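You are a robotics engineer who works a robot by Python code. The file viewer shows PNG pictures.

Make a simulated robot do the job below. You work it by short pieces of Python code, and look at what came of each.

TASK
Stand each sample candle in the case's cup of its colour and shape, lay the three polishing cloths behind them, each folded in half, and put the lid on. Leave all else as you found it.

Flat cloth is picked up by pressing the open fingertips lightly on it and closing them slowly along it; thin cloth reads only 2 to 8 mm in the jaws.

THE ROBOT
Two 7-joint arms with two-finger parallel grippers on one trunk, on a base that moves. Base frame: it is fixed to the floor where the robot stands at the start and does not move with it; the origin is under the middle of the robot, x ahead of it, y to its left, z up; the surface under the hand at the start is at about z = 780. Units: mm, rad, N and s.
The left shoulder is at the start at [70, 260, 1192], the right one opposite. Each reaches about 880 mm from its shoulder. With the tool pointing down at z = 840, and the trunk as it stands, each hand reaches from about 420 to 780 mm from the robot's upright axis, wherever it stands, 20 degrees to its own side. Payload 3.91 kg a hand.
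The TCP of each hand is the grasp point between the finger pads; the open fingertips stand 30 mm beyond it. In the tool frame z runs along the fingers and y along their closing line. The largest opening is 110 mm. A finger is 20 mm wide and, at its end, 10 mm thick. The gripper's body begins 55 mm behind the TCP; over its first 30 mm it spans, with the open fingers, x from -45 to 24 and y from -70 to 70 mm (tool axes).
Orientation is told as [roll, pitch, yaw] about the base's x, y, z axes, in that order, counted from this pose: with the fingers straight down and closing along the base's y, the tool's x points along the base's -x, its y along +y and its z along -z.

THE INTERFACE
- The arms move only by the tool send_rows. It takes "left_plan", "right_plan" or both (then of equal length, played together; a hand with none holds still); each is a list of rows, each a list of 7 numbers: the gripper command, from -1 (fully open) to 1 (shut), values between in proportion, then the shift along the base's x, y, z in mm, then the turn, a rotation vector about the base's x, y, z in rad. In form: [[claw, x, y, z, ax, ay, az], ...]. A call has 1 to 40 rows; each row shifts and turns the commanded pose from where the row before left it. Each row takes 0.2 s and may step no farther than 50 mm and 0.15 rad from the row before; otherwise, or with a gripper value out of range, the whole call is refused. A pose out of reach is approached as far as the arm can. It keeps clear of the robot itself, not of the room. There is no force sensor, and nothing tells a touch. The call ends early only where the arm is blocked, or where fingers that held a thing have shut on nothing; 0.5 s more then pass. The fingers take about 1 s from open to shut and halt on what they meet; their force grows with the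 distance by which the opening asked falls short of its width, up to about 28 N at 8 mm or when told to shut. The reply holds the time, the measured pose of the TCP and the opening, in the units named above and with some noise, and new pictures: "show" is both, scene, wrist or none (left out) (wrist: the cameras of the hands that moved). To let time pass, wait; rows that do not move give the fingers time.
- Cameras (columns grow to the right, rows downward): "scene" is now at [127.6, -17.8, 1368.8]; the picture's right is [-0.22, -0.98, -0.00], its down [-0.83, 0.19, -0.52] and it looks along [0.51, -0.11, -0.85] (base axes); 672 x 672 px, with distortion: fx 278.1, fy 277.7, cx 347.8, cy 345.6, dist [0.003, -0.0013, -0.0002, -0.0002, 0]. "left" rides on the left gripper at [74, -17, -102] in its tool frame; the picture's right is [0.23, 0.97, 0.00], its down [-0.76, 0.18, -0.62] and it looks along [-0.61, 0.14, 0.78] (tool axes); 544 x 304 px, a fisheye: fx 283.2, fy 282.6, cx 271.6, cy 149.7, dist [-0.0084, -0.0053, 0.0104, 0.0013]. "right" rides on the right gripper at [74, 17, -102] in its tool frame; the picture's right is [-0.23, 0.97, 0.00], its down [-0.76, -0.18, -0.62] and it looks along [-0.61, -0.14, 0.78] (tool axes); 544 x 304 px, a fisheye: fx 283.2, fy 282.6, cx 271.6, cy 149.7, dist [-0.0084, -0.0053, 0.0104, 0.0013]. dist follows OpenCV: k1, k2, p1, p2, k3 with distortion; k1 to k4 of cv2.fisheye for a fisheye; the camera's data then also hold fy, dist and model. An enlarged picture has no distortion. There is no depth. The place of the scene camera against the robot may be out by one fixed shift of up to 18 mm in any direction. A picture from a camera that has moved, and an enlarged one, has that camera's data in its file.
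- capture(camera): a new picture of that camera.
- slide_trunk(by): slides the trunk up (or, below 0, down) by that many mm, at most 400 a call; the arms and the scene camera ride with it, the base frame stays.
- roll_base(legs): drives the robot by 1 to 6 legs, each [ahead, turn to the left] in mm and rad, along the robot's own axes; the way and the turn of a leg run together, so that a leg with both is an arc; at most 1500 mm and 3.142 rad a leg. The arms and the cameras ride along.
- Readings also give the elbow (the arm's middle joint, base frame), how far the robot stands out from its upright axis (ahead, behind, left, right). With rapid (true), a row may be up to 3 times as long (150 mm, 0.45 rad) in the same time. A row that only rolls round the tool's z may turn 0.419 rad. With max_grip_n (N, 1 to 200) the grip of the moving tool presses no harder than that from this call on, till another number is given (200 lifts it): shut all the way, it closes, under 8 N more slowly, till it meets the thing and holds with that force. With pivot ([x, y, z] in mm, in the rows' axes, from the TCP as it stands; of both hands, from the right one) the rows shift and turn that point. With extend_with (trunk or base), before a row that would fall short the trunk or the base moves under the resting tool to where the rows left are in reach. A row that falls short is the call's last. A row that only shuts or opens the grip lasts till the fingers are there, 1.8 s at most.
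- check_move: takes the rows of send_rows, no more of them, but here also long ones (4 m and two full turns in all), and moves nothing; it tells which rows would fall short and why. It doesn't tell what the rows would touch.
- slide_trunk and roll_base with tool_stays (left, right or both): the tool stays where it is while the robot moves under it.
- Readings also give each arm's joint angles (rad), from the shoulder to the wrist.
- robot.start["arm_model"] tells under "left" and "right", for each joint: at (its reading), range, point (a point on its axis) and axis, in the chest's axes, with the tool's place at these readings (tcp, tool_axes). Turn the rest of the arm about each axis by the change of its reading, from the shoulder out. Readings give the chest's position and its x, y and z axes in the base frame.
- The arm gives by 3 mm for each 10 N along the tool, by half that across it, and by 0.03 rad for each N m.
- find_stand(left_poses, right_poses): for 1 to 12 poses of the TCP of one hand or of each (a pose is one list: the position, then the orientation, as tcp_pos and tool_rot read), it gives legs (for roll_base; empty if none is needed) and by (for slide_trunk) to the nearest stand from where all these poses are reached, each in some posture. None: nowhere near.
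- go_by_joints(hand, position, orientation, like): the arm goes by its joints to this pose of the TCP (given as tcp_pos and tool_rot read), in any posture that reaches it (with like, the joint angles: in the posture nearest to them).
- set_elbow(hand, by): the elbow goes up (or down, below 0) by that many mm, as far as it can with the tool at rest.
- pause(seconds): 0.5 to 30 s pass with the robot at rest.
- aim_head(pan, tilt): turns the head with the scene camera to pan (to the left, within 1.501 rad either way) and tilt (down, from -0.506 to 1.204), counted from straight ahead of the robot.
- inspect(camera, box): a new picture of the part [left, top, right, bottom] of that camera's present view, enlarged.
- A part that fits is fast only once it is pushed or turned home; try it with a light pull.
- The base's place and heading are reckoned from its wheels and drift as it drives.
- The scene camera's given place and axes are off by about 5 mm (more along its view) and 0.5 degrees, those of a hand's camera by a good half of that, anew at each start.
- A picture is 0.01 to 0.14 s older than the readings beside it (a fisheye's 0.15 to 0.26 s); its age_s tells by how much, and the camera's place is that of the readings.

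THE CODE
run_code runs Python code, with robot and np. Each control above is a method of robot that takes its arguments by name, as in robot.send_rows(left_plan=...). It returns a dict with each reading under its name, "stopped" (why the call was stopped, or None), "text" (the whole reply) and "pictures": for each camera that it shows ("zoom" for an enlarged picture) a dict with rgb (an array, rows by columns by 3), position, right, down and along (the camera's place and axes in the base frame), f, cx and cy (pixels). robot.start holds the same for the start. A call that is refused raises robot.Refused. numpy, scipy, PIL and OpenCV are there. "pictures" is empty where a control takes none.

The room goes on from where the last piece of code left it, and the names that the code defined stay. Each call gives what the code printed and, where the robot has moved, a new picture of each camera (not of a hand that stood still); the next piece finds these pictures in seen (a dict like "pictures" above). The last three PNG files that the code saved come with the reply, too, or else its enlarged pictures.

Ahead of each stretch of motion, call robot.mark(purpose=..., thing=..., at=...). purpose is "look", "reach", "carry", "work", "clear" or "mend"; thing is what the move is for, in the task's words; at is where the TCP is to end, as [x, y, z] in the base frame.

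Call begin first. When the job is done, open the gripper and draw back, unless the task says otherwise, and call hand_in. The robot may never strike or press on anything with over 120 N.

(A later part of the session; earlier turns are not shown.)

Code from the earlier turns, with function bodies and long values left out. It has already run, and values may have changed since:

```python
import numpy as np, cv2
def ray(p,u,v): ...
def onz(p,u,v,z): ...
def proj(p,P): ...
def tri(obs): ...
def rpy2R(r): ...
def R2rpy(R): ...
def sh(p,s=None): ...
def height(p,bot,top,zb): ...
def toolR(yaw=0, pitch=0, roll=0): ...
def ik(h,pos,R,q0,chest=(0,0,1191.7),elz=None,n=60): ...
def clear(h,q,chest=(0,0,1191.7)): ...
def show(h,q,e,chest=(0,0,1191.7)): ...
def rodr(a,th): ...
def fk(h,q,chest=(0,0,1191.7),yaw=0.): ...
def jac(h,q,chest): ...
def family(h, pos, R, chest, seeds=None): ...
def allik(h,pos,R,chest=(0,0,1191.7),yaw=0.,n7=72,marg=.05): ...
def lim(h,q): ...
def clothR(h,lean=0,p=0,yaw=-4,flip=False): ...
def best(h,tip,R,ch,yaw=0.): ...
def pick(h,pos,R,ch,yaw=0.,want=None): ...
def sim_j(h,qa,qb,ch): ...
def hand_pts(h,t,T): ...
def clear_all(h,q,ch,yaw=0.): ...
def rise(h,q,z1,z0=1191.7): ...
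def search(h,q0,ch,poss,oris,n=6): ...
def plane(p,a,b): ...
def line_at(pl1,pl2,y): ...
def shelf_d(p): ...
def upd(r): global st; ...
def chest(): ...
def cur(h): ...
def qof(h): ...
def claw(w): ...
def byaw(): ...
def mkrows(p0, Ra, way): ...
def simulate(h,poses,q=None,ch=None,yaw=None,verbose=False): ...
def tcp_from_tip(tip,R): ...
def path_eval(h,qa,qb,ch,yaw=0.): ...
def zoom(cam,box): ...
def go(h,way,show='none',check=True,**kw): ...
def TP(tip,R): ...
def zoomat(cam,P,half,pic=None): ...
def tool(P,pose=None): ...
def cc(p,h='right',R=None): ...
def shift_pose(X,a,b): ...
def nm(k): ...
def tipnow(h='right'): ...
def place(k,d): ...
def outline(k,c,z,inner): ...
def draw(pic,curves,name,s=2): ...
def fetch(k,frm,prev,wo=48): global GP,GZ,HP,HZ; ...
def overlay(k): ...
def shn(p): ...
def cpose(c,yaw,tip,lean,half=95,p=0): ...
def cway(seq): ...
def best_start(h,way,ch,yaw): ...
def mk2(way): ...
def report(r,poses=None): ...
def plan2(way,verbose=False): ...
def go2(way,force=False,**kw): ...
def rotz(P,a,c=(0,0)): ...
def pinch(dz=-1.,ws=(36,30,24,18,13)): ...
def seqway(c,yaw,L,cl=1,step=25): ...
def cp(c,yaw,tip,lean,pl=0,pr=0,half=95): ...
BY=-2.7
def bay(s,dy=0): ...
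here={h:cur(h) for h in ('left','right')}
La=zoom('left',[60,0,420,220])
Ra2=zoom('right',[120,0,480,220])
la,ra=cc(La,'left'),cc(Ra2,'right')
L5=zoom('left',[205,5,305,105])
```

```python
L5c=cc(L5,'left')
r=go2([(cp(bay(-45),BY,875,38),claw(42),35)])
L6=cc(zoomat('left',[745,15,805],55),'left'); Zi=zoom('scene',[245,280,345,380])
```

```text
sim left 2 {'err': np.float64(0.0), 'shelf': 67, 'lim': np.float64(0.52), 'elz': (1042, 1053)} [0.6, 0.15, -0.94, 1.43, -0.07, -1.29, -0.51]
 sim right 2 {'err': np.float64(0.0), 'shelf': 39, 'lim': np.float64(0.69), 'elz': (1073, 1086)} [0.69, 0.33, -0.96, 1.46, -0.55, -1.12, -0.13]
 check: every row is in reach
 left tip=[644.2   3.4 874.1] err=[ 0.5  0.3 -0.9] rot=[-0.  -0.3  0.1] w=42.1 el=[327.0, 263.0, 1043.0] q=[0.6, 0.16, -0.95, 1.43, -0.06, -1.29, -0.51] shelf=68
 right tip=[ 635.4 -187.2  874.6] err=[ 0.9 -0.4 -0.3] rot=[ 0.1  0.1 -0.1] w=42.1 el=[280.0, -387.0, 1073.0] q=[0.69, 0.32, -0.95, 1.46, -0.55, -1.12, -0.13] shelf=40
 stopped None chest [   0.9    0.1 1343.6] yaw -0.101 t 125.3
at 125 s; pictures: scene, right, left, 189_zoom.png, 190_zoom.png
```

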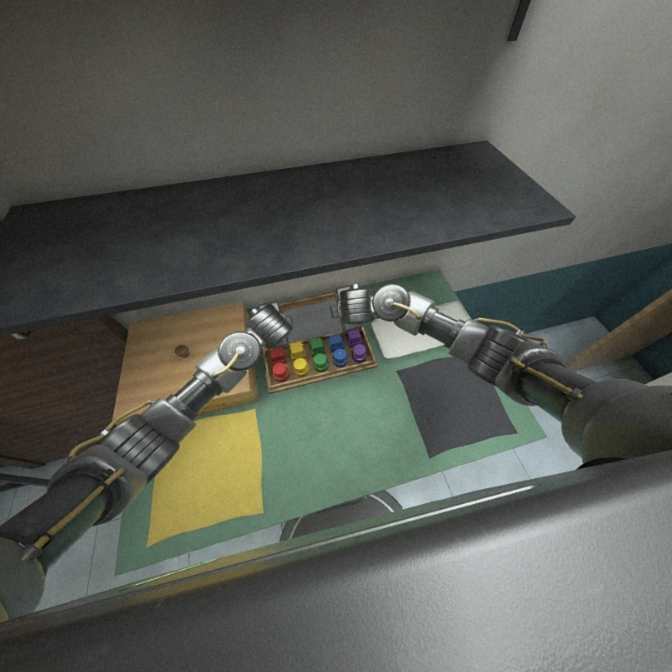

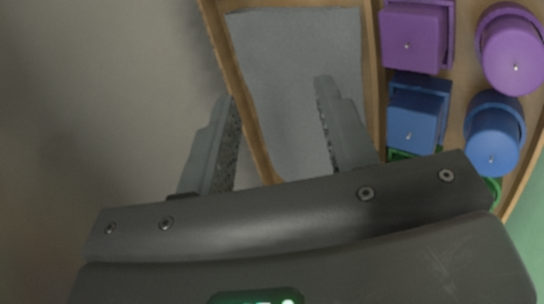

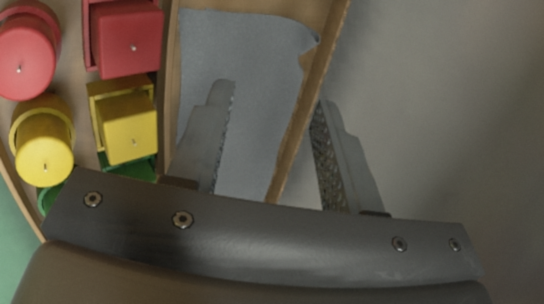

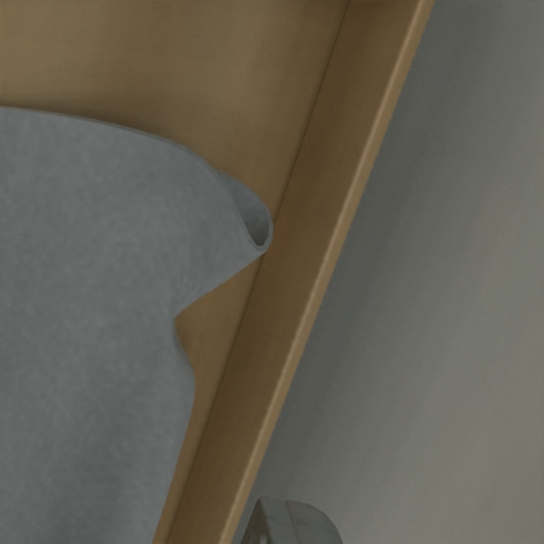

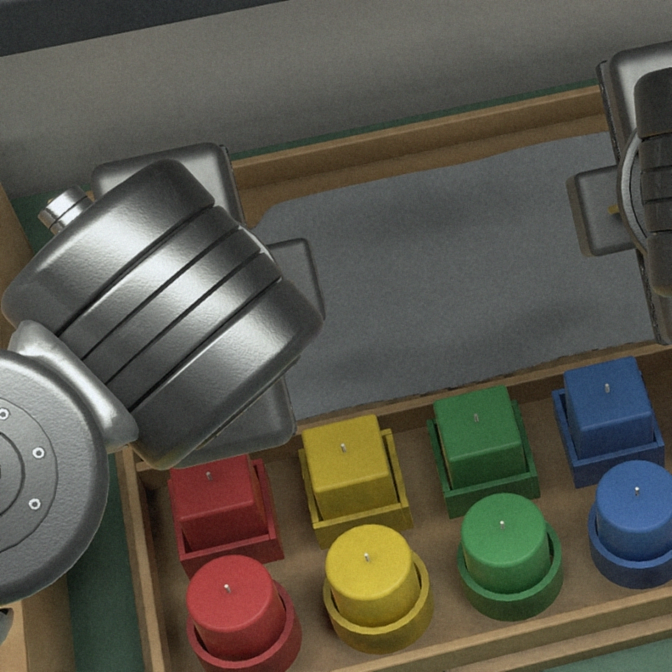

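```python
print(tri([(L5c,312,268),(L6,262,252)]),tri([(L5c,226,347),(L6,176,318)]),tri([(L5c,332,225),(L6,271,222)]))
```

```text
(array([738.4,  11.9, 814.9]), [1.2, 1.2]) (array([741.7, -10.8, 793.9]), [0.8, 0.8]) (array([747. ,  14.7, 807.9]), [1.2, 1.2])
at 125 s; pictures: none, as the robot has not moved
```

```python
Rw=clothR('left',38,0,BY)
way=[(TP([725,-8,840],Rw),Rw,1,35),(TP([742,-14,812],Rw),Rw,1,20),(TP([744,-8,801],Rw),Rw,1,12),(TP([747,15,800],Rw),Rw,1,8),(TP([742,16,830],Rw),Rw,1,30),(TP([690,6,870],Rw),Rw,claw(42),35)]
rows,poses=mkrows(*cur('left'),way); print(simulate('left',poses)); t=robot.check_move(left_plan=rows)['text']; print(t)
if t.startswith('every'):
    robot.mark(purpose='mend',thing='grey polishing cloth',at=TP([747,15,800],Rw).round().tolist())
    r=go('left',way)
    L7=cc(zoomat('left',[720,10,800],80),'left')
```

```text
({'err': np.float64(0.0), 'shelf': 56, 'lim': np.float64(0.29), 'elz': (1051, 1103)}, array([ 0.7,  0.1, -0.9,  1.2, -0.1, -1.2, -0.5]))
every row is in reach
left n=14 stopped=None tip=[690.1   5.9 870.9] err=[ 0.  -0.2  0.9] rot=[ 0.1 -0.2  0.1] w=42.1 el=[348.0, 243.0, 1060.0] q=[0.67, 0.11, -0.89, 1.24, -0.13, -1.18, -0.51] shelf=62 cz=1343.6
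at 129 s; pictures: scene, left, 195_zoom.png
```

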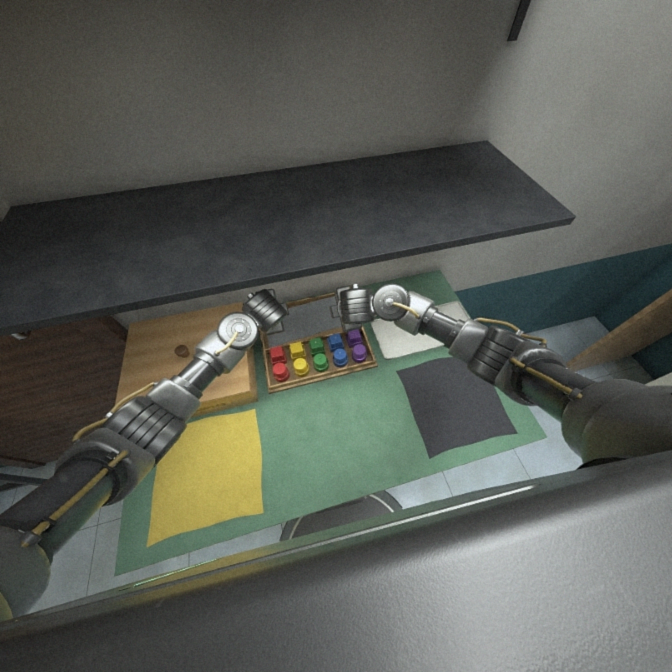

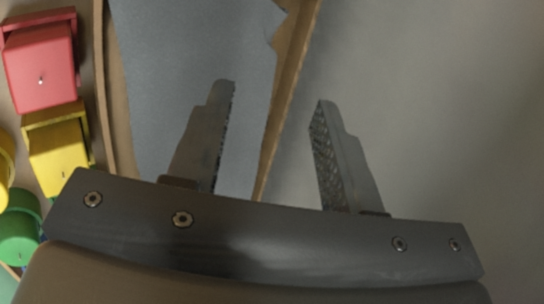

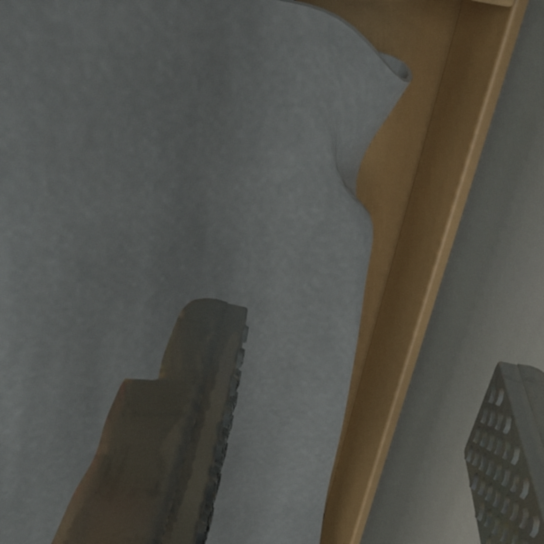

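```python
print(onz(L7,357,185,794),onz(L7,408,82,812),onz(L7,372,235,792),onz(L7,322,543,792))
Zi=zoom('scene',[245,270,385,410]); Ra2=zoom('right',[150,0,450,200]); La=zoom('left',[60,0,340,120])
```

```text
[747.5  10.6 794. ] [740.8  41.2 812. ] [758.5  -5.  792. ] [ 766.6 -129.1  792. ]
at 129 s; pictures: 197_zoom.png, 198_zoom.png, 199_zoom.png
```

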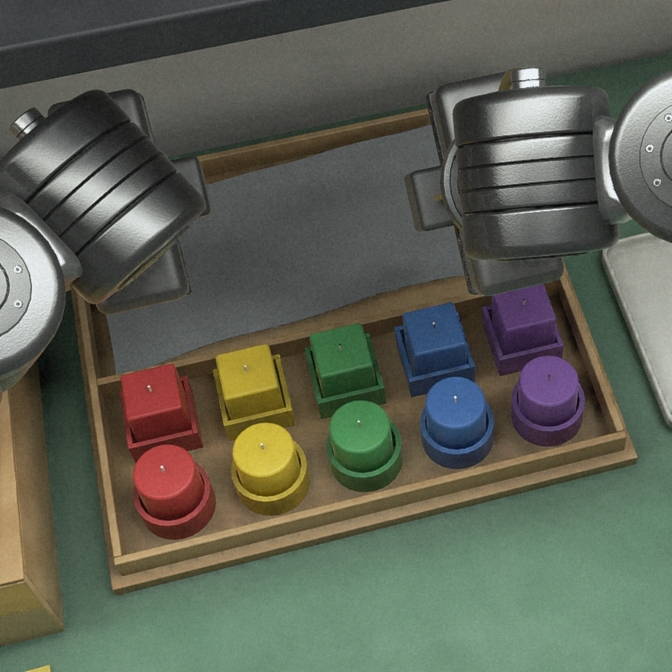

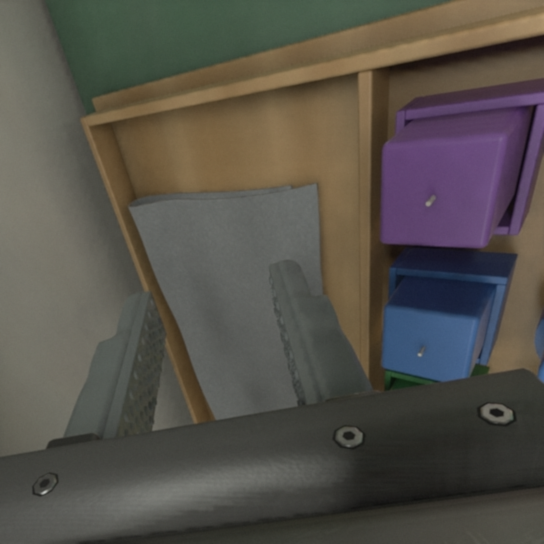

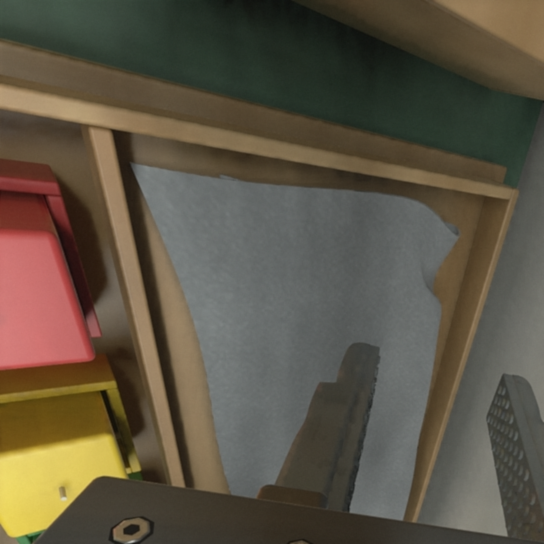

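```python
YC=np.array([335.,255.]); KC=np.array([303.7,-404.]); H0=byaw()
def unit(y): return np.array([np.cos(np.radians(y)),np.sin(np.radians(y))])
def chk(way):
    rows,poses=mk2(way); out=''
    for h in rows:
        s,q=simulate(h,poses[h]); out+=f" {h[0]}: e{s['err']} lim{s['lim']} el{s['elz']} q{q.round(1).tolist()}"
    n=len(rows['left'])
    if n>40: return out+' too long %d'%n
    return out+' | '+robot.check_move(left_plan=rows['left'],right_plan=rows['right'])['text'][:150]
def cloth_plan(C,cy,hd,pl=0,pr=0):
    # poses in the world for base heading hd
    e=unit(cy); d=hd-H0
    pre=cp(C+e*20,cy,862,12,pl,pr); dn=[cp(C+e*4,cy,815,2,pl*.3,pr*.3),cp(C,cy,780,0)]
    up=[cp(C+e*5,cy,820,2,pl*.3,pr*.3),cp(C+e*22,cy,865,8,pl*.8,pr*.8),cp(C+e*40,cy,897,14,pl,pr)]
    sq=rotz(cp([400,-76],-4,903,20,8,0),d)
    return pre,dn,up,sq
for name,C,hds,pp in (('Y',YC,(.4,.5,.6,.7),((0,0),(0,10),(10,10))),('K',KC,(-.55,-.65,-.75,-.85),((0,0),(10,0)))):
  for hd in hds:
    for pl_,pr_ in pp:
        pre,dn,up,sq=cloth_plan(C,-4,hd,pl_,pr_); d=H0-hd
        way=[(cp([520,-85],-3,890,34),0,50)]+[(rotz(P,d),0,50) for P in [pre]+dn+up+[sq]]
        print(name,hd,pl_,pr_,chk(way))
```

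```text
Y 0.4 0 0  l: e0.0 lim0.1 el(967, 1043) q[-0.0, -0.1, -0.4, 2.1, -0.4, -1.8, -0.7] r: e23.3 lim0.02 el(965, 1060) q[-0.0, 0.0, -0.3, 2.2, -0.4, -1.9, -0.9] | every row is in reach
Y 0.4 0 10  l: e0.0 lim0.1 el(967, 1043) q[-0.0, -0.1, -0.4, 2.1, -0.4, -1.8, -0.7] r: e0.0 lim0.07 el(975, 1060) q[-0.1, -0.3, 0.0, 2.2, -0.9, -1.9, -0.8] | every row is in reach
Y 0.4 10 10  l: e0.3 lim0.02 el(968, 1043) q[-0.0, -0.1, -0.4, 2.1, -0.5, -1.8, -0.7] r: e0.0 lim0.07 el(975, 1060) q[-0.1, -0.3, -0.0, 2.2, -0.9, -1.9, -0.8] | every row is in reach
Y 0.5 0 0  l: e0.0 lim0.12 el(967, 1043) q[-0.0, -0.1, -0.4, 2.1, -0.4, -1.8, -0.7] r: e32.2 lim0.02 el(965, 1060) q[0.0, 0.1, -0.4, 2.2, -0.3, -1.9, -0.9] | every row is in reach
Y 0.5 0 10  l: e0.0 lim0.12 el(967, 1043) q[-0.0, -0.1, -0.4, 2.1, -0.4, -1.8, -0.7] r: e0.0 lim0.06 el(971, 1060) q[-0.1, -0.3, -0.0, 2.2, -0.9, -1.9, -0.8] | every row is in reach
Y 0.5 10 10  l: e1.3 lim0.02 el(967, 1043) q[-0.0, -0.1, -0.4, 2.1, -0.5, -1.8, -0.7] r: e0.0 lim0.06 el(971, 1060) q[-0.1, -0.3, -0.0, 2.2, -0.9, -1.9, -0.8] | every row is in reach
Y 0.6 0 0  l: e0.0 lim0.11 el(967, 1043) q[-0.0, -0.1, -0.4, 2.1, -0.4, -1.8, -0.7] r: e41.2 lim0.02 el(966, 1060) q[0.0, 0.1, -0.5, 2.2, -0.2, -1.9, -0.9] | every row is in reach
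Y 0.6 0 10  l: e0.0 lim0.11 el(967, 1043) q[-0.0, -0.1, -0.4, 2.1, -0.4, -1.8, -0.7] r: e0.0 lim0.05 el(969, 1060) q[-0.1, -0.3, -0.0, 2.2, -0.9, -1.9, -0.8] | every row is in reach
Y 0.6 10 10  l: e4.0 lim0.02 el(966, 1043) q[-0.0, -0.0, -0.5, 2.1, -0.4, -1.8, -0.8] r: e0.0 lim0.05 el(968, 1060) q[-0.1, -0.2, -0.0, 2.2, -0.9, -1.9, -0.8] | every row is in reach
Y 0.7 0 0  l: e0.0 lim0.08 el(967, 1043) q[-0.0, -0.1, -0.4, 2.1, -0.4, -1.8, -0.7] r: e49.2 lim0.02 el(966, 1060) q[0.0, 0.1, -0.5, 2.2, -0.2, -1.9, -0.9] | every row is in reach
Y 0.7 0 10  l: e0.0 lim0.08 el(967, 1043) q[-0.0, -0.1, -0.4, 2.1, -0.4, -1.8, -0.7] r: e0.0 lim0.05 el(966, 1060) q[-0.1, -0.2, -0.1, 2.2, -0.9, -1.9, -0.8] | every row is in reach
Y 0.7 10 10  l: e10.5 lim0.02 el(966, 1043) q[0.0, 0.0, -0.5, 2.1, -0.2, -1.8, -0.8] r: e0.0 lim0.05 el(966, 1060) q[-0.1, -0.2, -0.1, 2.2, -0.9, -1.9, -0.8] | every row is in reach
K -0.55 0 0  l: e0.0 lim0.08 el(968, 1043) q[0.1, 0.1, -0.7, 2.1, 0.0, -1.8, -0.9] r: e5.0 lim0.02 el(985, 1060) q[-0.1, -0.3, 0.1, 2.2, -1.0, -1.9, -0.8] | every row is in reach
K -0.55 10 0  l: e0.0 lim0.08 el(967, 1043) q[0.1, 0.1, -0.7, 2.1, -0.0, -1.8, -0.8] r: e5.0 lim0.02 el(985, 1060) q[-0.1, -0.3, 0.1, 2.2, -1.0, -1.9, -0.8] | every row is in reach
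K -0.65 0 0  l: e0.0 lim0.06 el(968, 1043) q[0.1, 0.1, -0.7, 2.1, 0.0, -1.8, -0.9] r: e7.6 lim0.02 el(985, 1060) q[-0.1, -0.3, 0.1, 2.2, -1.0, -1.9, -0.8] | every row is in reach
K -0.65 10 0  l: e0.0 lim0.15 el(968, 1043) q[0.1, 0.1, -0.7, 2.1, -0.0, -1.8, -0.8] r: e6.8 lim0.02 el(986, 1060) q[-0.1, -0.3, 0.1, 2.2, -1.1, -1.9, -0.8] | every row is in reach
K -0.75 0 0  l: e1.8 lim0.02 el(969, 1043) q[0.1, 0.1, -0.7, 2.1, 0.0, -1.8, -0.9] r: e6.2 lim0.02 el(986, 1060) q[-0.1, -0.3, 0.1, 2.2, -1.1, -1.9, -0.8] | every row is in reach
K -0.75 10 0  l: e0.0 lim0.16 el(968, 1043) q[0.1, 0.1, -0.7, 2.1, 0.0, -1.8, -0.9] r: e7.0 lim0.02 el(986, 1060) q[-0.1, -0.3, 0.1, 2.2, -1.1, -1.9, -0.8] | every row is in reach
K -0.85 0 0  l: e15.8 lim0.02 el(968, 1043) q[0.1, 0.1, -0.7, 2.1, 0.0, -1.8, -0.9] r: e5.5 lim0.02 el(987, 1068) q[-0.1, -0.4, 0.1, 2.2, -1.1, -1.9, -0.8] | every row is in reach
K -0.85 10 0  l: e0.0 lim0.12 el(969, 1043) q[0.1, 0.1, -0.7, 2.1, 0.0, -1.8, -0.9] r: e5.5 lim0.02 el(987, 1068) q[-0.1, -0.4, 0.1, 2.2, -1.1, -1.9, -0.8] | every row is in reach
at 129 s; pictures: scene
```

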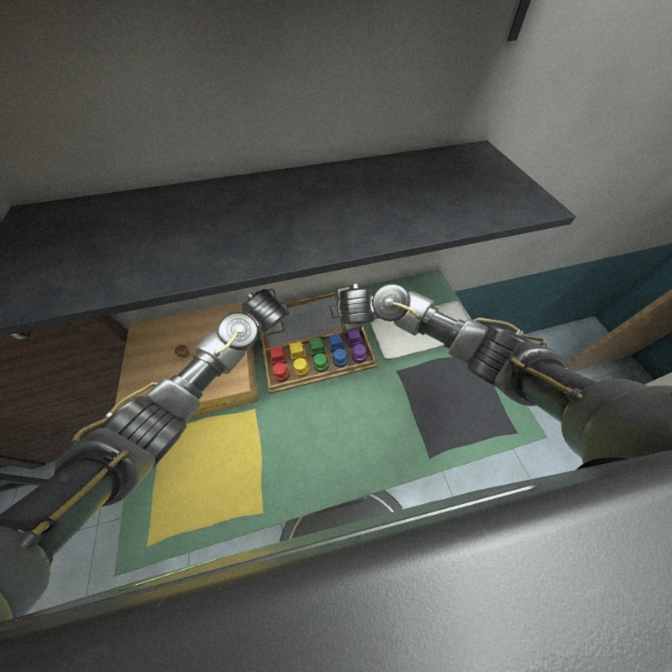

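```python
hd=.4
pre=cp(YC+unit(-4)*10,-4,878,15,0,8)
way=[(cp([570,-70],-5,885,36),claw(42),40),(rotz(pre,H0-hd),claw(42),40)]
print({h:TP(-rotz(pre,H0-hd)[h][0],rotz(pre,H0-hd)[h][1])*-1 for h in pre})
robot.mark(purpose='reach',thing='yellow polishing cloth',at=[328,160,809])
r=go2(way)
r=upd(robot.roll_base(legs=[[0,hd-byaw()]])); report(r)
```

```text
{'left': array([476.1, 137.1, 878. ]), 'right': array([373.4, -22.8, 878. ])}
 sim left 9 {'err': np.float64(0.0), 'shelf': 50, 'lim': np.float64(0.07), 'elz': (974, 1043)} [0.1, -0.34, 0.3, 1.99, -0.64, -1.85, -1.75]
 sim right 9 {'err': np.float64(0.0), 'shelf': 40, 'lim': np.float64(0.1), 'elz': (974, 1062)} [0.1, -0.11, -0.69, 1.92, -0.67, -1.9, 0.2]
 check: every row is in reach
 left tip=[688.6   6.4 867.2] err=[ 200.5 -134.1  -16.2] rot=[ -7.  -22.4  29.8] w=42.1 el=[434.0, 250.0, 1170.0] q=[1.1, 0.17, -1.57, 1.15, -0.73, -0.89, 0.63] shelf=-29
 right tip=[ 635.  -187.4  874.9] err=[ 251.9 -164.4   -8.1] rot=[-13.8 -19.7  25.9] w=42.1 el=[282.0, -389.0, 1075.0] q=[0.7, 0.33, -0.96, 1.46, -0.56, -1.12, -0.1] shelf=38
 stopped stopped in row 1 (left hand): the arm was blocked; the commanded pose is now the measured one chest [  -0.    -0.2 1343.2] yaw -0.102 t 130.7
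 left tip=[638.5 177.3 866. ]  w=49.1 el=[334.0, 365.0, 1162.0] q=[1.07, 0.15, -1.49, 1.19, -0.78, -0.84, 0.66] shelf=-2
 right tip=[662.3  15.4 874.4]  w=42.1 el=[388.0, -284.0, 1075.0] q=[0.7, 0.33, -0.96, 1.46, -0.56, -1.11, -0.1] shelf=37
 stopped stopped in leg 1: the robot was blocked; the commanded pose is now the measured one chest [   0.2   -0.2 1343.1] yaw 0.210 t 135.8
at 136 s; pictures: scene, right, left
```

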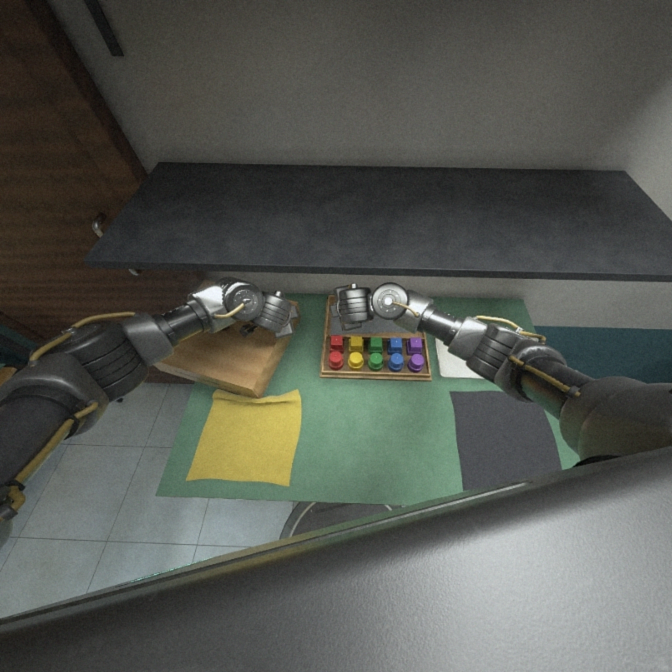

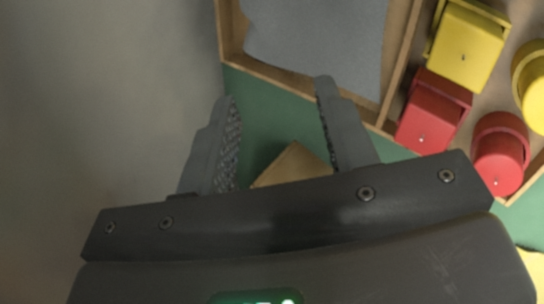

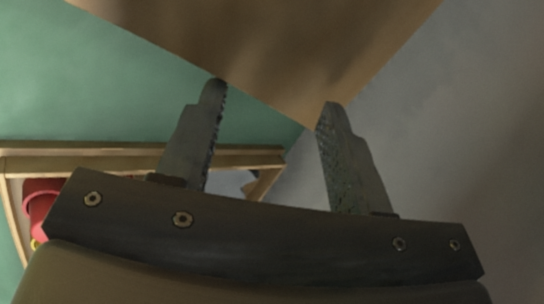

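```python
def go2(way,force=False,**kw):
    rows,poses,ok=plan2(way)
    if not ok and not force: raise RuntimeError('plan')
    r=upd(robot.send_rows(left_plan=rows['left'],right_plan=rows['right'],**kw)); report(r,poses)
    if r['stopped']: raise RuntimeError('stopped')
    return r
print(r['text'])
M1=zoom('scene',[130,260,330,460]); M2=zoom('scene',[200,265,310,375]); M3=zoom('scene',[305,275,445,415])
P,A,t,T=fk('left',qof('left'),chest(),byaw()); print(P,t,np.degrees(R2rpy(T)),[shelf_d(p) for p in P])
```

```text
clock: 135.8
left_tcp_pos: [621.8, 175.5, 890.9]
left_tool_rot: [0.588, -0.094, -1.326]
left_width: 49.1
left_joint angles: [1.066, 0.154, -1.489, 1.187, -0.784, -0.845, 0.66]
left_elbow: [334.0, 365.0, 1162.0]
right_tcp_pos: [644.5, 10.6, 898.1]
right_tool_rot: [-0.662, -0.002, 1.833]
right_width: 42.1
right_joint angles: [0.702, 0.33, -0.965, 1.456, -0.562, -1.114, -0.103]
right_elbow: [388.0, -284.0, 1075.0]
trunk travel left (down, up): [-853.0, 87.0]
robot x, y, heading: [0.7, 0.1, 0.209]
stands out: [690.0, 280.0, 360.0, 440.0]
chest position: [0.2, -0.2, 1343.1]
chest axes: [[0.9781, 0.2082, -0.0001], [-0.2082, 0.9781, 0.0001], [0.0001, -0.0001, 1.0]]
head pan, tilt: [-0.222, 1.023]
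stopped in leg 1: the robot was blocked; the commanded pose is now the measured one
[[  29.3  198.3 1343.1]
 [  14.3  269.1 1343.1]
 [ 106.7  306.6 1288.8]
 [ 334.   365.2 1162.1]
 [ 504.4  214.5 1106.4]
 [ 515.9  164.5 1048.5]
 [ 546.6  167.8 1003. ]] [621.9 175.8 891.2] [ 33.8  -5.3 -76. ] [np.float64(488.8991073714788), np.float64(506.81604056744106), np.float64(406.4513559092311), np.float64(172.37258871462757), np.float64(60.577868191990774), np.float64(118.5140276827915), np.float64(164.0225723597399)]
at 136 s; pictures: 225_zoom.png, 226_zoom.png, 227_zoom.png
```

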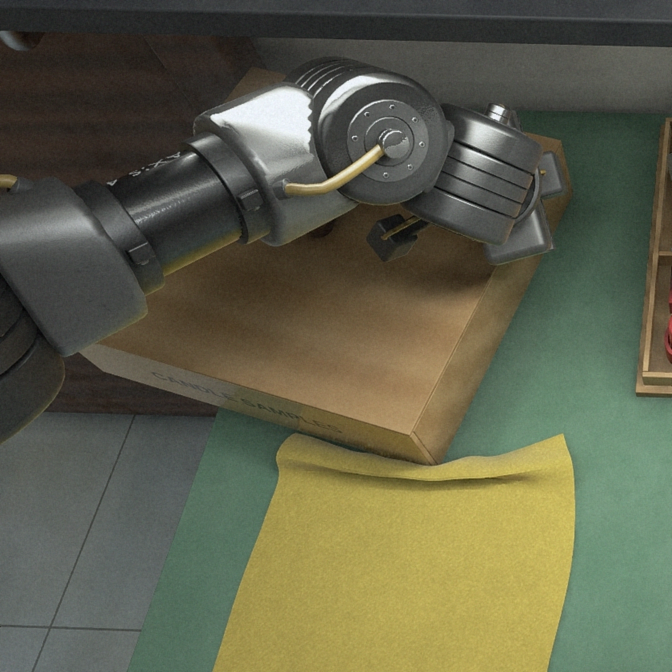

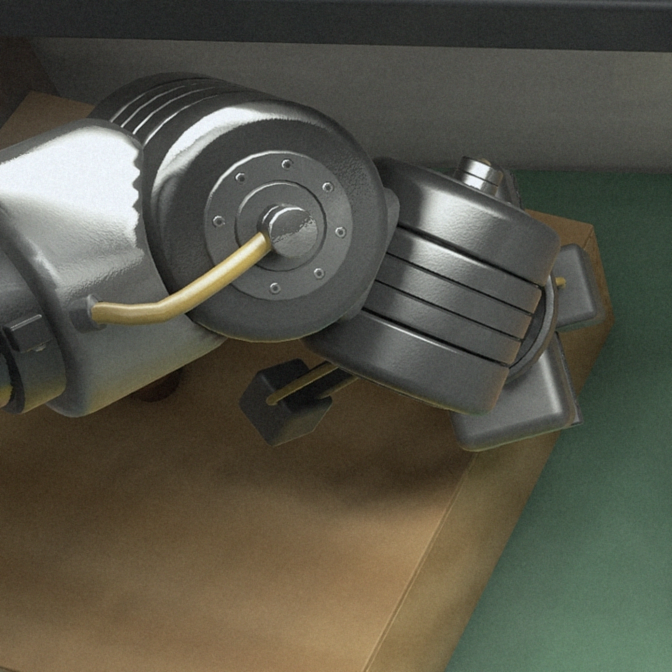

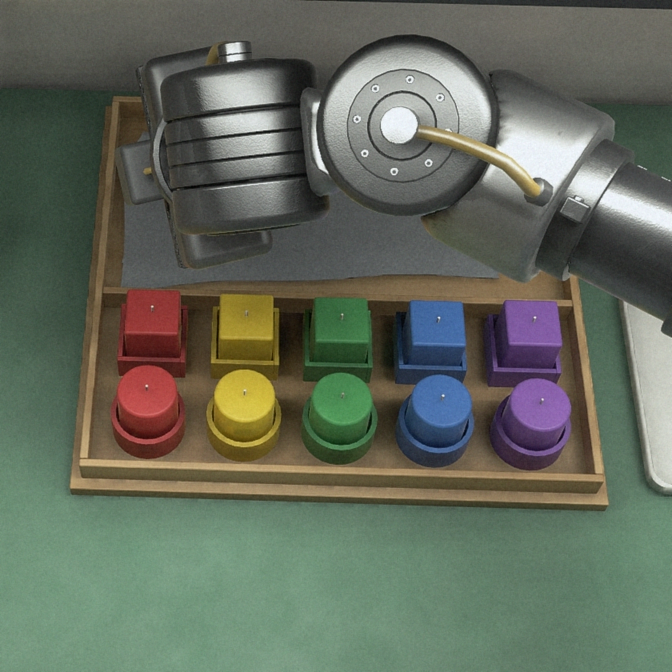

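```python
m1=shn(M1)
print(height(m1,(439,465),(412,432),780),height(m1,(105,371),(78,352),780))
Lq=np.array([onz(m1,*u,858) for u in [(412,432),(78,352),(248,68),(559,139)]]); print(Lq,Lq.mean(0),np.linalg.norm(Lq-np.roll(Lq,1,0),axis=1),np.degrees(np.arctan2(*(Lq[3]-Lq[0])[1::-1])))
print('table left edge',onz(m1,218,415,780),onz(m1,128,670,780),'back edge',onz(m1,600,115,780))
m3=shn(M3); print('wicks',onz(m3,147,390,829),onz(m3,542,404,829))
p,R=cur('left'); print('near finger',p+R@[0,-24.5,30],p+R@[10,-24.5,30],p+R@[10,-34.5,30],'far',p+R@[10,24.5,30],'cam',p+R@[74,-17,-102])
```

```text
(array([423.2, 241.1, 780. ]), array([422.3, 242.2, 853. ])) (array([513.7, 548.4, 780. ]), array([512.7, 549.1, 818.2]))
[[420.2 240.4 858. ]
 [491.7 518.  858. ]
 [800.6 462.1 858. ]
 [707.6 153.  858. ]] [605.  343.3 858. ] [300.4 286.7 313.9 322.8] -16.91661905137261
table left edge [470.5 437.4 780. ] [265.7 448.2 780. ] back edge [806.3 130.6 780. ]
wicks [528.2  31.9 829. ] [ 516.  -201.1  829. ]
near finger [619.  171.1 852.5] [616.6 180.7 851.6] [608.7 178.2 846.1] far [655.6 193.1 878.6] cam [533.6 236.7 959.1]
at 136 s; pictures: none, as the robot has not moved
```

```python
p,R=cur('left')
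rows,poses=mkrows(p,R,[(p+[-6,-19,0],R,claw(42),-1)]); print(simulate('left',poses))
robot.mark(purpose='mend',thing='lid',at=(p+[-6,-19,0]).round().tolist())
r=upd(robot.send_rows(left_plan=rows)); report(r)
if not r['stopped']:
    for q in allik('left',*cur('left'),chest(),byaw(),n7=30):
        P=fk('left',q,chest(),byaw())[0]; print(q.round(2).tolist(),P[3],P[4],round(clear_all('left',q,chest(),byaw())[0]))
    r=upd(robot.set_elbow(hand='left',by=-100)); report(r)
```

```text
({'err': np.float64(0.0), 'shelf': 0, 'lim': np.float64(0.52), 'elz': (1159, 1159)}, array([ 1.1,  0.1, -1.5,  1.2, -0.8, -0.9,  0.7]))
 left tip=[632.9 159.8 865.4]  w=42.1 el=[335.0, 353.0, 1158.0] q=[1.05, 0.12, -1.48, 1.19, -0.8, -0.88, 0.68] shelf=1
 right tip=[662.4  15.7 874.3]  w=42.1 el=[388.0, -284.0, 1075.0] q=[0.7, 0.33, -0.96, 1.46, -0.56, -1.11, -0.1] shelf=37
 stopped None chest [   0.3    0.4 1343.1] yaw 0.210 t 136.7
[0.44, -0.32, -0.38, 1.22, 0.68, -1.07, -1.76] [ 214.1  177.7 1033.5] [ 439.5  114.8 1042.5] 67
[0.45, -0.24, -0.49, 1.23, 0.57, -1.13, -1.55] [ 214.9  204.9 1027.2] [ 435.8  127.8 1035.8] 68
[0.47, -0.17, -0.58, 1.25, 0.44, -1.18, -1.34] [ 217.3  229.8 1024.6] [ 434.4  142.3 1032.1] 68
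[0.49, -0.11, -0.64, 1.27, 0.3, -1.21, -1.14] [ 221.3  252.2 1025.1] [ 435.3  157.3 1031.3] 68
[0.52, -0.06, -0.7, 1.28, 0.14, -1.22, -0.93] [ 227.1  272.4 1028.5] [ 438.6  171.8 1033.2] 68
[0.56, -0.01, -0.75, 1.28, -0.02, -1.23, -0.72] [ 234.8  290.3 1034.5] [ 444.1  185.2 1037.5] 68
[0.6, 0.03, -0.8, 1.28, -0.18, -1.22, -0.52] [ 244.5  306.1 1043.2] [ 451.5  196.5 1044. ] 68
[0.66, 0.06, -0.86, 1.26, -0.34, -1.2, -0.31] [ 256.3  320.1 1054.8] [ 460.4  205.2 1052.4] 63
[0.72, 0.09, -0.94, 1.25, -0.48, -1.16, -0.1] [ 270.1  332.1 1069.4] [ 470.3  210.8 1062.4] 50
[0.79, 0.11, -1.04, 1.23, -0.6, -1.12, 0.1] [ 285.6  342.1 1087.4] [ 480.3  212.6 1073.5] 37
[0.87, 0.12, -1.17, 1.21, -0.7, -1.05, 0.31] [ 302.7  349.7 1109.2] [ 489.6  210.6 1085.1] 24
[0.97, 0.13, -1.33, 1.2, -0.77, -0.96, 0.52] [ 320.8  353.7 1135. ] [ 497.2  204.5 1096.7] 11
[1.08, 0.12, -1.53, 1.19, -0.8, -0.86, 0.72] [ 339.2  352.9 1164.8] [ 502.2  195.  1107.1] -3
[1.19, 0.09, -1.75, 1.19, -0.8, -0.74, 0.93] [ 356.8  345.6 1197.5] [ 504.1  183.1 1115.3] -15
[1.31, 0.03, -1.98, 1.2, -0.77, -0.62, 1.14] [ 372.3  330.2 1231.5] [ 502.9  170.5 1120.7] -25
[1.41, -0.04, -2.23, 1.21, -0.69, -0.5, 1.34] [ 384.   306.3 1264.1] [ 499.1  158.9 1123.1] -31
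[1.5, -0.14, -2.47, 1.23, -0.59, -0.39, 1.55] [ 390.7  274.5 1292.3] [ 493.9  149.6 1123.2] -32
 left tip=[632.8 158.5 865.2]  w=42.1 el=[263.0, 325.0, 1061.0] q=[0.69, 0.07, -0.9, 1.26, -0.42, -1.18, -0.21] shelf=56
 right tip=[662.5  15.3 874.2]  w=42.1 el=[388.0, -284.0, 1075.0] q=[0.7, 0.33, -0.96, 1.46, -0.56, -1.11, -0.1] shelf=37
 stopped None chest [   0.5   -0.1 1342.8] yaw 0.209 t 138.3
at 138 s; pictures: scene, left
```

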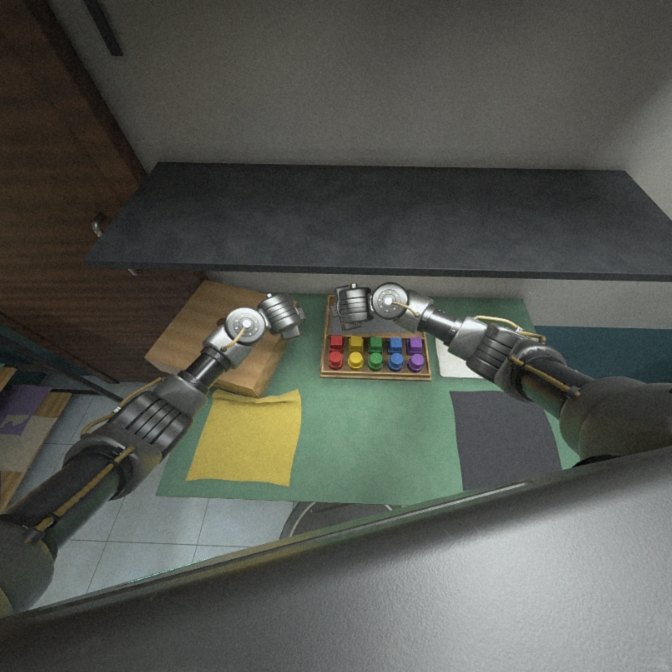

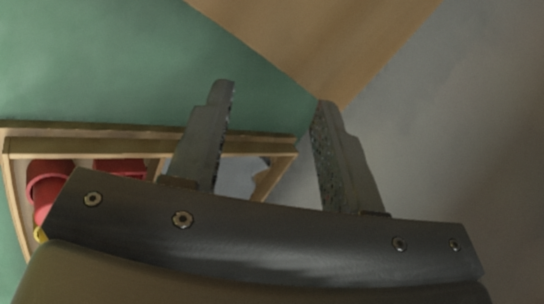

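```python
def body(h,q):
    P,A,t,T=fk(h,q,(0,0,0),0.); s=1 if h=='left' else -1
    el=np.hypot(max(0,P[3][0]-110),s*P[3][1])           # elbow off the trunk
    w=min(np.linalg.norm([p[0],p[1],max(0,-200-p[2])]) for p in (P[4],P[5]))
    return el,w
for h,q in [('left',[0.11,0.18,-0.83,2.17,0.18,-1.79,-0.87]),('left',[0.19,0.26,-1.13,2.02,0.18,-1.76,-0.57]),('left',[0.02,0.06,-0.8,1.82,0.25,-1.79,-0.98]),('right',[-0.16,-0.12,-0.13,1.91,-0.64,-1.81,-0.87]),('right',[0.02,-0.18,0.45,1.87,0.26,-1.38,-0.56]),('left',[0.36,0.29,-1.23,2.18,0.02,-1.89,-0.32]),('left',[0.31,0.21,-1.02,2.08,0.12,-1.88,-0.63]),('left',[0.1,-0.34,0.3,1.99,-0.64,-1.85,-1.75])]:
    print(h,np.round(body(h,np.array(q))),fk(h,np.array(q),(0,0,0))[0][4])
def track(h,poses,q,ch,yaw):
    C=rodr([0,0,1.],yaw); ch=np.array(ch,float); o=[]
    for p,R in poses:
        q,e=ik(h,C.T@(p-ch),C.T@R,q,(0,0,0),n=25); o.append((e,lim(h,q),*body(h,q)))
    o=np.array(o); return (round(o[:,0].max(),1),round(o[:,1].min(),2),round(o[:,2].min()),round(o[:,3].min())),q
def score(m): return min((m[1]-.1)*400,m[2]-200,m[3]-235)-m[0]*50
def lift_seq(C,cy,hd,pl=0,pr=0):
    e=unit(cy)
    return [cp(C,cy,780,0),cp(C+e*3,cy,820,1,pl*.3,pr*.3),cp(C+e*12,cy,865,5,pl*.8,pr*.8),cp(C+e*22,cy,897,9,pl,pr),rotz(cp([410,-60],-4,903,18,4,4),hd-H0)]
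def bestq(h,seq,ch,hd):
    rows,poses=mkrows(*seq[0][h],[(P[h][0],P[h][1],1,30) for P in seq[1:]]); res=[]
    for q in allik(h,*seq[0][h],ch,hd,n7=30):
        if q[1]>1.5 or q[0]>.8 or q[5]>-1.1: continue
        m,qe=track(h,poses,q,ch,hd); res.append((round(score(m)),m,q.round(2).tolist(),qe.round(2).tolist()))
    res.sort(key=lambda a:-a[0]); return res[0] if res else None
for cz in (1385,1415):
  for hd in (.3,.4,.5):
    seq=lift_seq(YC,-4,hd,0,6)
    for h in ('left','right'): print(cz,hd,h,bestq(h,seq,(0,0,cz),hd))
```

```text
left [306. 307.] [ 263.9  134.9 -280.8]
left [333. 298.] [ 243.   117.3 -327.5]
left [261. 319.] [ 260.7   92.6 -358.2]
right [211. 368.] [ 272.9 -186.9 -361. ]
right [205. 466.] [ 312.8 -311.2 -349.7]
left [355. 279.] [ 258.8  121.9 -275.2]
left [326. 325.] [ 294.6  113.9 -274.7]
left [145. 424.] [ 344.8  227.5 -293.6]
1385 0.3 left (16, (np.float64(0.0), np.float64(0.14), 256, 337), [0.05, 0.0, -0.12, 1.59, 0.14, -1.64, -1.97], [0.12, 0.17, -0.78, 2.02, 0.15, -1.73, -0.89])
1385 0.3 right (-20, (np.float64(0.0), np.float64(0.18), 180, 321), [0.17, -0.17, -0.8, 1.35, -0.08, -1.59, -0.31], [-0.02, 0.04, -0.4, 2.06, -0.19, -1.71, -1.02])
1385 0.4 left (24, (np.float64(0.0), np.float64(0.16), 248, 335), [0.12, -0.02, -0.22, 1.5, 0.15, -1.63, -1.97], [0.14, 0.18, -0.83, 2.02, 0.23, -1.73, -0.93])
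1385 0.4 right (0, (np.float64(0.0), np.float64(0.16), 200, 316), [0.13, -0.12, -0.8, 1.43, 0.23, -1.61, -0.52], [0.03, 0.14, -0.59, 2.06, 0.16, -1.71, -1.16])
1385 0.5 left (32, (np.float64(0.0), np.float64(0.18), 236, 333), [0.19, -0.06, -0.31, 1.41, 0.14, -1.61, -1.97], [0.16, 0.2, -0.86, 2.02, 0.3, -1.73, -0.96])
1385 0.5 right (16, (np.float64(0.0), np.float64(0.14), 222, 319), [0.09, -0.07, -0.76, 1.52, 0.28, -1.63, -0.52], [0.04, 0.15, -0.61, 2.06, 0.19, -1.71, -1.17])
1415 0.3 left (52, (np.float64(0.0), np.float64(0.23), 256, 331), [0.07, -0.02, -0.14, 1.48, 0.37, -1.54, -2.17], [0.17, 0.21, -0.96, 1.93, 0.54, -1.64, -1.11])
1415 0.3 right (-16, (np.float64(0.0), np.float64(0.24), 184, 337), [0.2, -0.17, -0.78, 1.23, -0.3, -1.48, -0.1], [-0.04, 0.0, -0.29, 1.97, -0.55, -1.61, -0.78])
1415 0.4 left (44, (np.float64(0.0), np.float64(0.24), 244, 329), [0.13, -0.05, -0.23, 1.38, 0.37, -1.52, -2.17], [0.19, 0.22, -0.99, 1.93, 0.62, -1.64, -1.16])
1415 0.4 right (1, (np.float64(0.0), np.float64(0.25), 201, 339), [0.15, -0.11, -0.72, 1.32, -0.27, -1.51, -0.1], [-0.04, 0.01, -0.3, 1.97, -0.52, -1.61, -0.8])
1415 0.5 left (31, (np.float64(0.0), np.float64(0.27), 231, 335), [0.2, -0.07, -0.29, 1.3, 0.13, -1.51, -1.97], [0.14, 0.2, -0.9, 1.94, 0.41, -1.63, -1.04])
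1415 0.5 right (18, (np.float64(0.0), np.float64(0.24), 218, 332), [0.09, -0.07, -0.69, 1.42, -0.0, -1.53, -0.31], [-0.03, 0.07, -0.43, 1.98, -0.2, -1.61, -0.97])
at 138 s; pictures: none, as the robot has not moved
```

```python
def body(h,q):
    P,A,t,T=fk(h,q,(0,0,0),0.); s=1 if h=='left' else -1
    el=np.hypot(max(0,P[3][0]-110),s*P[3][1]); cam=t+T@[84,-19*s,-112]
    w=min(np.linalg.norm(P[3]+(P[4]-P[3])*a-cam) for a in np.linspace(0,1,15))
    return el,w
for n,h,q in [('ok','left',[0.11,0.18,-0.83,2.17,0.18,-1.79,-0.87]),('ok','left',[0.19,0.26,-1.13,2.02,0.18,-1.76,-0.57]),('ok','right',[-0.08,-0.08,-0.25,2.21,-0.54,-1.87,-0.88]),('ok','right',[-0.19,0.03,-0.27,2.12,-0.73,-1.7,-0.62]),('bad','left',[0.36,0.29,-1.23,2.18,0.02,-1.89,-0.32]),('bad','left',[0.31,0.21,-1.02,2.08,0.12,-1.88,-0.63]),('bad','left',[0.27,0.17,-0.97,2.09,0.15,-1.94,-0.7]),('?','right',[0.1,-0.11,-0.69,1.92,-0.67,-1.9,0.2])]:
    print(n,h,np.round(body(h,np.array(q))))
def score(m): return min((m[1]-.1)*300,m[2]-200,(m[3]-85)*1.5)-m[0]*50
for hd in (.45,.55):
    seq=lift_seq(YC,-4,hd,0,6)
    for h in ('left','right'): print(1410,hd,h,bestq(h,seq,(0,0,1410),hd))
```

```text
ok left [306.  81.]
ok left [333.  69.]
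ok right [222.  76.]
ok right [263.  76.]
bad left [355.  51.]
bad left [326.  62.]
bad left [309.  60.]
? right [200.  55.]
1410 0.45 left (28, (np.float64(0.0), np.float64(0.22), 234, 104), [0.18, -0.09, -0.3, 1.33, 0.6, -1.52, -2.38], [0.27, 0.24, -1.14, 1.93, 0.91, -1.68, -1.29])
1410 0.45 right (-34, (np.float64(0.0), np.float64(0.19), 191, 62), [0.11, -0.16, -0.8, 1.34, 0.7, -1.52, -0.93], [0.11, 0.22, -0.84, 1.98, 0.71, -1.64, -1.45])
1410 0.55 left (24, (np.float64(0.0), np.float64(0.26), 224, 102), [0.23, -0.11, -0.36, 1.25, 0.36, -1.5, -2.17], [0.22, 0.23, -1.04, 1.94, 0.7, -1.66, -1.18])
1410 0.55 right (-36, (np.float64(0.0), np.float64(0.21), 225, 61), [0.07, -0.05, -0.61, 1.47, -0.24, -1.56, -0.1], [-0.05, 0.0, -0.31, 1.99, -0.47, -1.63, -0.84])
at 138 s; pictures: none, as the robot has not moved
```

```python
def score(m): return min((m[1]-.1)*300,m[2]-200,(m[3]-68)*3)-m[0]*50
def lift_seq(C,cy,hd,pl=0,pr=0,p0=(0,0)):
    e=unit(cy); f=lambda a:(p0[0]+(pl-p0[0])*a,p0[1]+(pr-p0[1])*a)
    return [cp(C,cy,780,0,*f(0)),cp(C+e*3,cy,820,0,*f(.4)),cp(C+e*12,cy,865,2,*f(.85)),cp(C+e*25,cy,897,5,*f(1)),rotz(cp([420,-60],-4,903,18,4,4),hd-H0)]
for cz in (1410,1428):
  for hd in (.5,.6):
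    for pr_ in (6,12,18):
        print(cz,hd,pr_,bestq('right',lift_seq(YC,-4,hd,0,pr_),(0,0,cz),hd))
    print('   left',bestq('left',lift_seq(YC,-4,hd,0,0),(0,0,cz),hd))
```

```text
1410 0.5 6 (-18, (np.float64(0.0), np.float64(0.19), 209, 62), [0.09, -0.1, -0.76, 1.41, 0.49, -1.54, -0.72], [0.05, 0.15, -0.65, 1.96, 0.36, -1.62, -1.3])
1410 0.5 12 (9, (np.float64(0.0), np.float64(0.29), 209, 74), [0.09, -0.1, -0.76, 1.41, 0.49, -1.54, -0.72], [0.04, 0.14, -0.63, 1.97, 0.32, -1.62, -1.28])
1410 0.5 18 (18, (np.float64(0.0), np.float64(0.33), 218, 79), [0.09, -0.07, -0.69, 1.44, -0.0, -1.55, -0.31], [-0.02, 0.03, -0.37, 1.97, -0.3, -1.62, -0.94])
   left (30, (np.float64(0.0), np.float64(0.2), 236, 99), [0.19, -0.07, -0.3, 1.32, 0.13, -1.52, -1.97], [0.15, 0.18, -0.86, 1.93, 0.4, -1.64, -1.06])
1410 0.6 6 (-27, (np.float64(0.0), np.float64(0.17), 230, 59), [0.05, -0.05, -0.72, 1.49, 0.54, -1.56, -0.72], [0.05, 0.15, -0.66, 1.96, 0.39, -1.62, -1.31])
1410 0.6 12 (12, (np.float64(0.0), np.float64(0.27), 222, 72), [0.06, -0.08, -0.75, 1.46, 0.78, -1.55, -0.93], [0.1, 0.18, -0.77, 1.95, 0.64, -1.63, -1.45])
1410 0.6 18 (33, (np.float64(0.0), np.float64(0.38), 233, 82), [0.04, -0.03, -0.68, 1.51, 0.29, -1.56, -0.52], [0.0, 0.09, -0.5, 1.97, 0.01, -1.62, -1.11])
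   left (23, (np.float64(0.0), np.float64(0.23), 223, 100), [0.26, -0.12, -0.38, 1.21, 0.12, -1.49, -1.97], [0.16, 0.19, -0.88, 1.93, 0.45, -1.65, -1.09])
1428 0.5 6 (0, (np.float64(0.0), np.float64(0.25), 201, 68), [0.08, -0.13, -0.72, 1.34, 0.46, -1.48, -0.72], [0.02, 0.12, -0.6, 1.92, 0.3, -1.56, -1.29])
1428 0.5 12 (16, (np.float64(0.0), np.float64(0.34), 216, 74), [0.09, -0.08, -0.69, 1.37, -0.0, -1.49, -0.31], [-0.01, 0.06, -0.4, 1.92, -0.3, -1.56, -0.9])
1428 0.5 18 (21, (np.float64(0.0), np.float64(0.33), 221, 80), [0.11, -0.06, -0.66, 1.36, -0.23, -1.49, -0.1], [-0.01, 0.02, -0.29, 1.91, -0.62, -1.57, -0.69])
   left (34, (np.float64(0.0), np.float64(0.26), 234, 105), [0.2, -0.07, -0.29, 1.25, 0.12, -1.46, -1.97], [0.13, 0.17, -0.86, 1.88, 0.46, -1.59, -1.13])
1428 0.6 6 (-9, (np.float64(0.0), np.float64(0.21), 211, 65), [0.04, -0.11, -0.68, 1.4, 0.72, -1.47, -0.93], [0.06, 0.14, -0.71, 1.91, 0.6, -1.57, -1.48])
1428 0.6 12 (24, (np.float64(0.0), np.float64(0.36), 228, 76), [0.04, -0.05, -0.65, 1.44, 0.27, -1.5, -0.52], [-0.0, 0.1, -0.5, 1.92, -0.0, -1.56, -1.1])
1428 0.6 18 (33, (np.float64(0.0), np.float64(0.36), 233, 83), [0.04, -0.03, -0.62, 1.45, 0.03, -1.5, -0.31], [-0.02, 0.06, -0.39, 1.92, -0.32, -1.56, -0.89])
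   left (22, (np.float64(0.0), np.float64(0.28), 222, 107), [0.27, -0.12, -0.37, 1.13, 0.11, -1.43, -1.97], [0.14, 0.17, -0.88, 1.88, 0.5, -1.59, -1.16])
at 138 s; pictures: none, as the robot has not moved
```

```python
def lift_seq(C,cy,hd,pl=0,pr=0):
    e=unit(cy)
    return [cp(C,cy,780,0,pl,pr),cp(C+e*4,cy,820,0,pl,pr),cp(C+e*15,cy,865,2,pl,pr),cp(C+e*30,cy,897,5,pl,pr),rotz(cp([430,-60],-4,903,16,pl,pr),hd-H0)]
for cz in (1425,):
  for hd in (.5,.55):
    for pr_ in (10,13): print(cz,hd,pr_,bestq('right',lift_seq(YC,-4,hd,0,pr_),(0,0,cz),hd))
    print('   left',bestq('left',lift_seq(YC,-4,hd,0,0),(0,0,cz),hd))
def plan2(way,verbose=False):
    rows,poses=mk2(way); ok=True
    for h in rows:
        s,q=simulate(h,poses[h],verbose=verbose); m,_=track(h,poses[h],qof(h),chest(),byaw())
        print(' sim',h,len(rows[h]),'err',s['err'],'shelf',s['shelf'],'lim',s['lim'],'elbow-out',m[2],'cam',m[3],'elz',s['elz'],q.round(2).tolist()); ok&=s['shelf']>=15 and s['err']<1 and s['lim']>.1 and m[2]>=200 and m[3]>=69
    t=robot.check_move(left_plan=rows['left'],right_plan=rows['right'])['text']; print(' check:',t); ok&=t.startswith('every row')
    return rows,poses,ok
d=byaw()-H0
way=[(rotz(cp([560,-70],-4,868,36,0,3),d),claw(42),40),(rotz(cp([450,-60],-4,852,26,0,8),d),claw(42),40)]
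for w in way: print({h:w[0][h][0]+w[0][h][1][:,2]*30 for h in w[0]})
_=plan2(way)
```

```text
1425 0.5 10 (2, (np.float64(0.0), np.float64(0.26), 202, 72), [-0.03, -0.09, -0.56, 1.48, 0.07, -1.35, -0.52], [-0.06, -0.14, -0.16, 1.9, -0.19, -1.57, -1.31])
1425 0.5 13 (-20, (np.float64(0.0), np.float64(0.21), 180, 82), [-0.1, -0.2, -0.44, 1.5, 0.34, -1.28, -0.93], [-0.07, -0.19, -0.16, 1.9, 0.2, -1.57, -1.71])
   left (35, (np.float64(0.0), np.float64(0.25), 235, 97), [0.2, -0.07, -0.29, 1.26, 0.12, -1.47, -1.97], [0.21, 0.17, -0.92, 1.83, 0.45, -1.67, -1.06])
1425 0.55 10 (8, (np.float64(0.0), np.float64(0.29), 208, 73), [-0.08, -0.12, -0.51, 1.52, 0.27, -1.34, -0.72], [-0.05, -0.11, -0.25, 1.9, 0.07, -1.57, -1.48])
1425 0.55 13 (-18, (np.float64(0.0), np.float64(0.21), 182, 81), [-0.13, -0.19, -0.41, 1.53, 0.35, -1.28, -0.93], [-0.07, -0.19, -0.17, 1.9, 0.21, -1.57, -1.72])
   left (28, (np.float64(0.0), np.float64(0.27), 228, 97), [0.23, -0.1, -0.33, 1.2, 0.12, -1.46, -1.97], [0.22, 0.17, -0.93, 1.83, 0.47, -1.67, -1.07])
{'left': array([531.9, 196.9, 868. ]), 'right': array([577.2,  12.4, 868. ])}
{'left': array([424.1, 172.8, 852. ]), 'right': array([469.5, -11.7, 852. ])}
 sim left 6 err 0.0 shelf 69 lim 0.38 elbow-out 318 cam 74 elz (981, 1047) [0.22, 0.19, -0.73, 1.92, -0.53, -1.63, -0.27]
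 sim right 6 err 0.0 shelf 41 lim 0.02 elbow-out 256 cam 88 elz (971, 1063) [0.12, -0.01, -0.15, 1.91, -1.45, -1.47, -0.02]
 check: every row is in reach
at 138 s; pictures: scene
```

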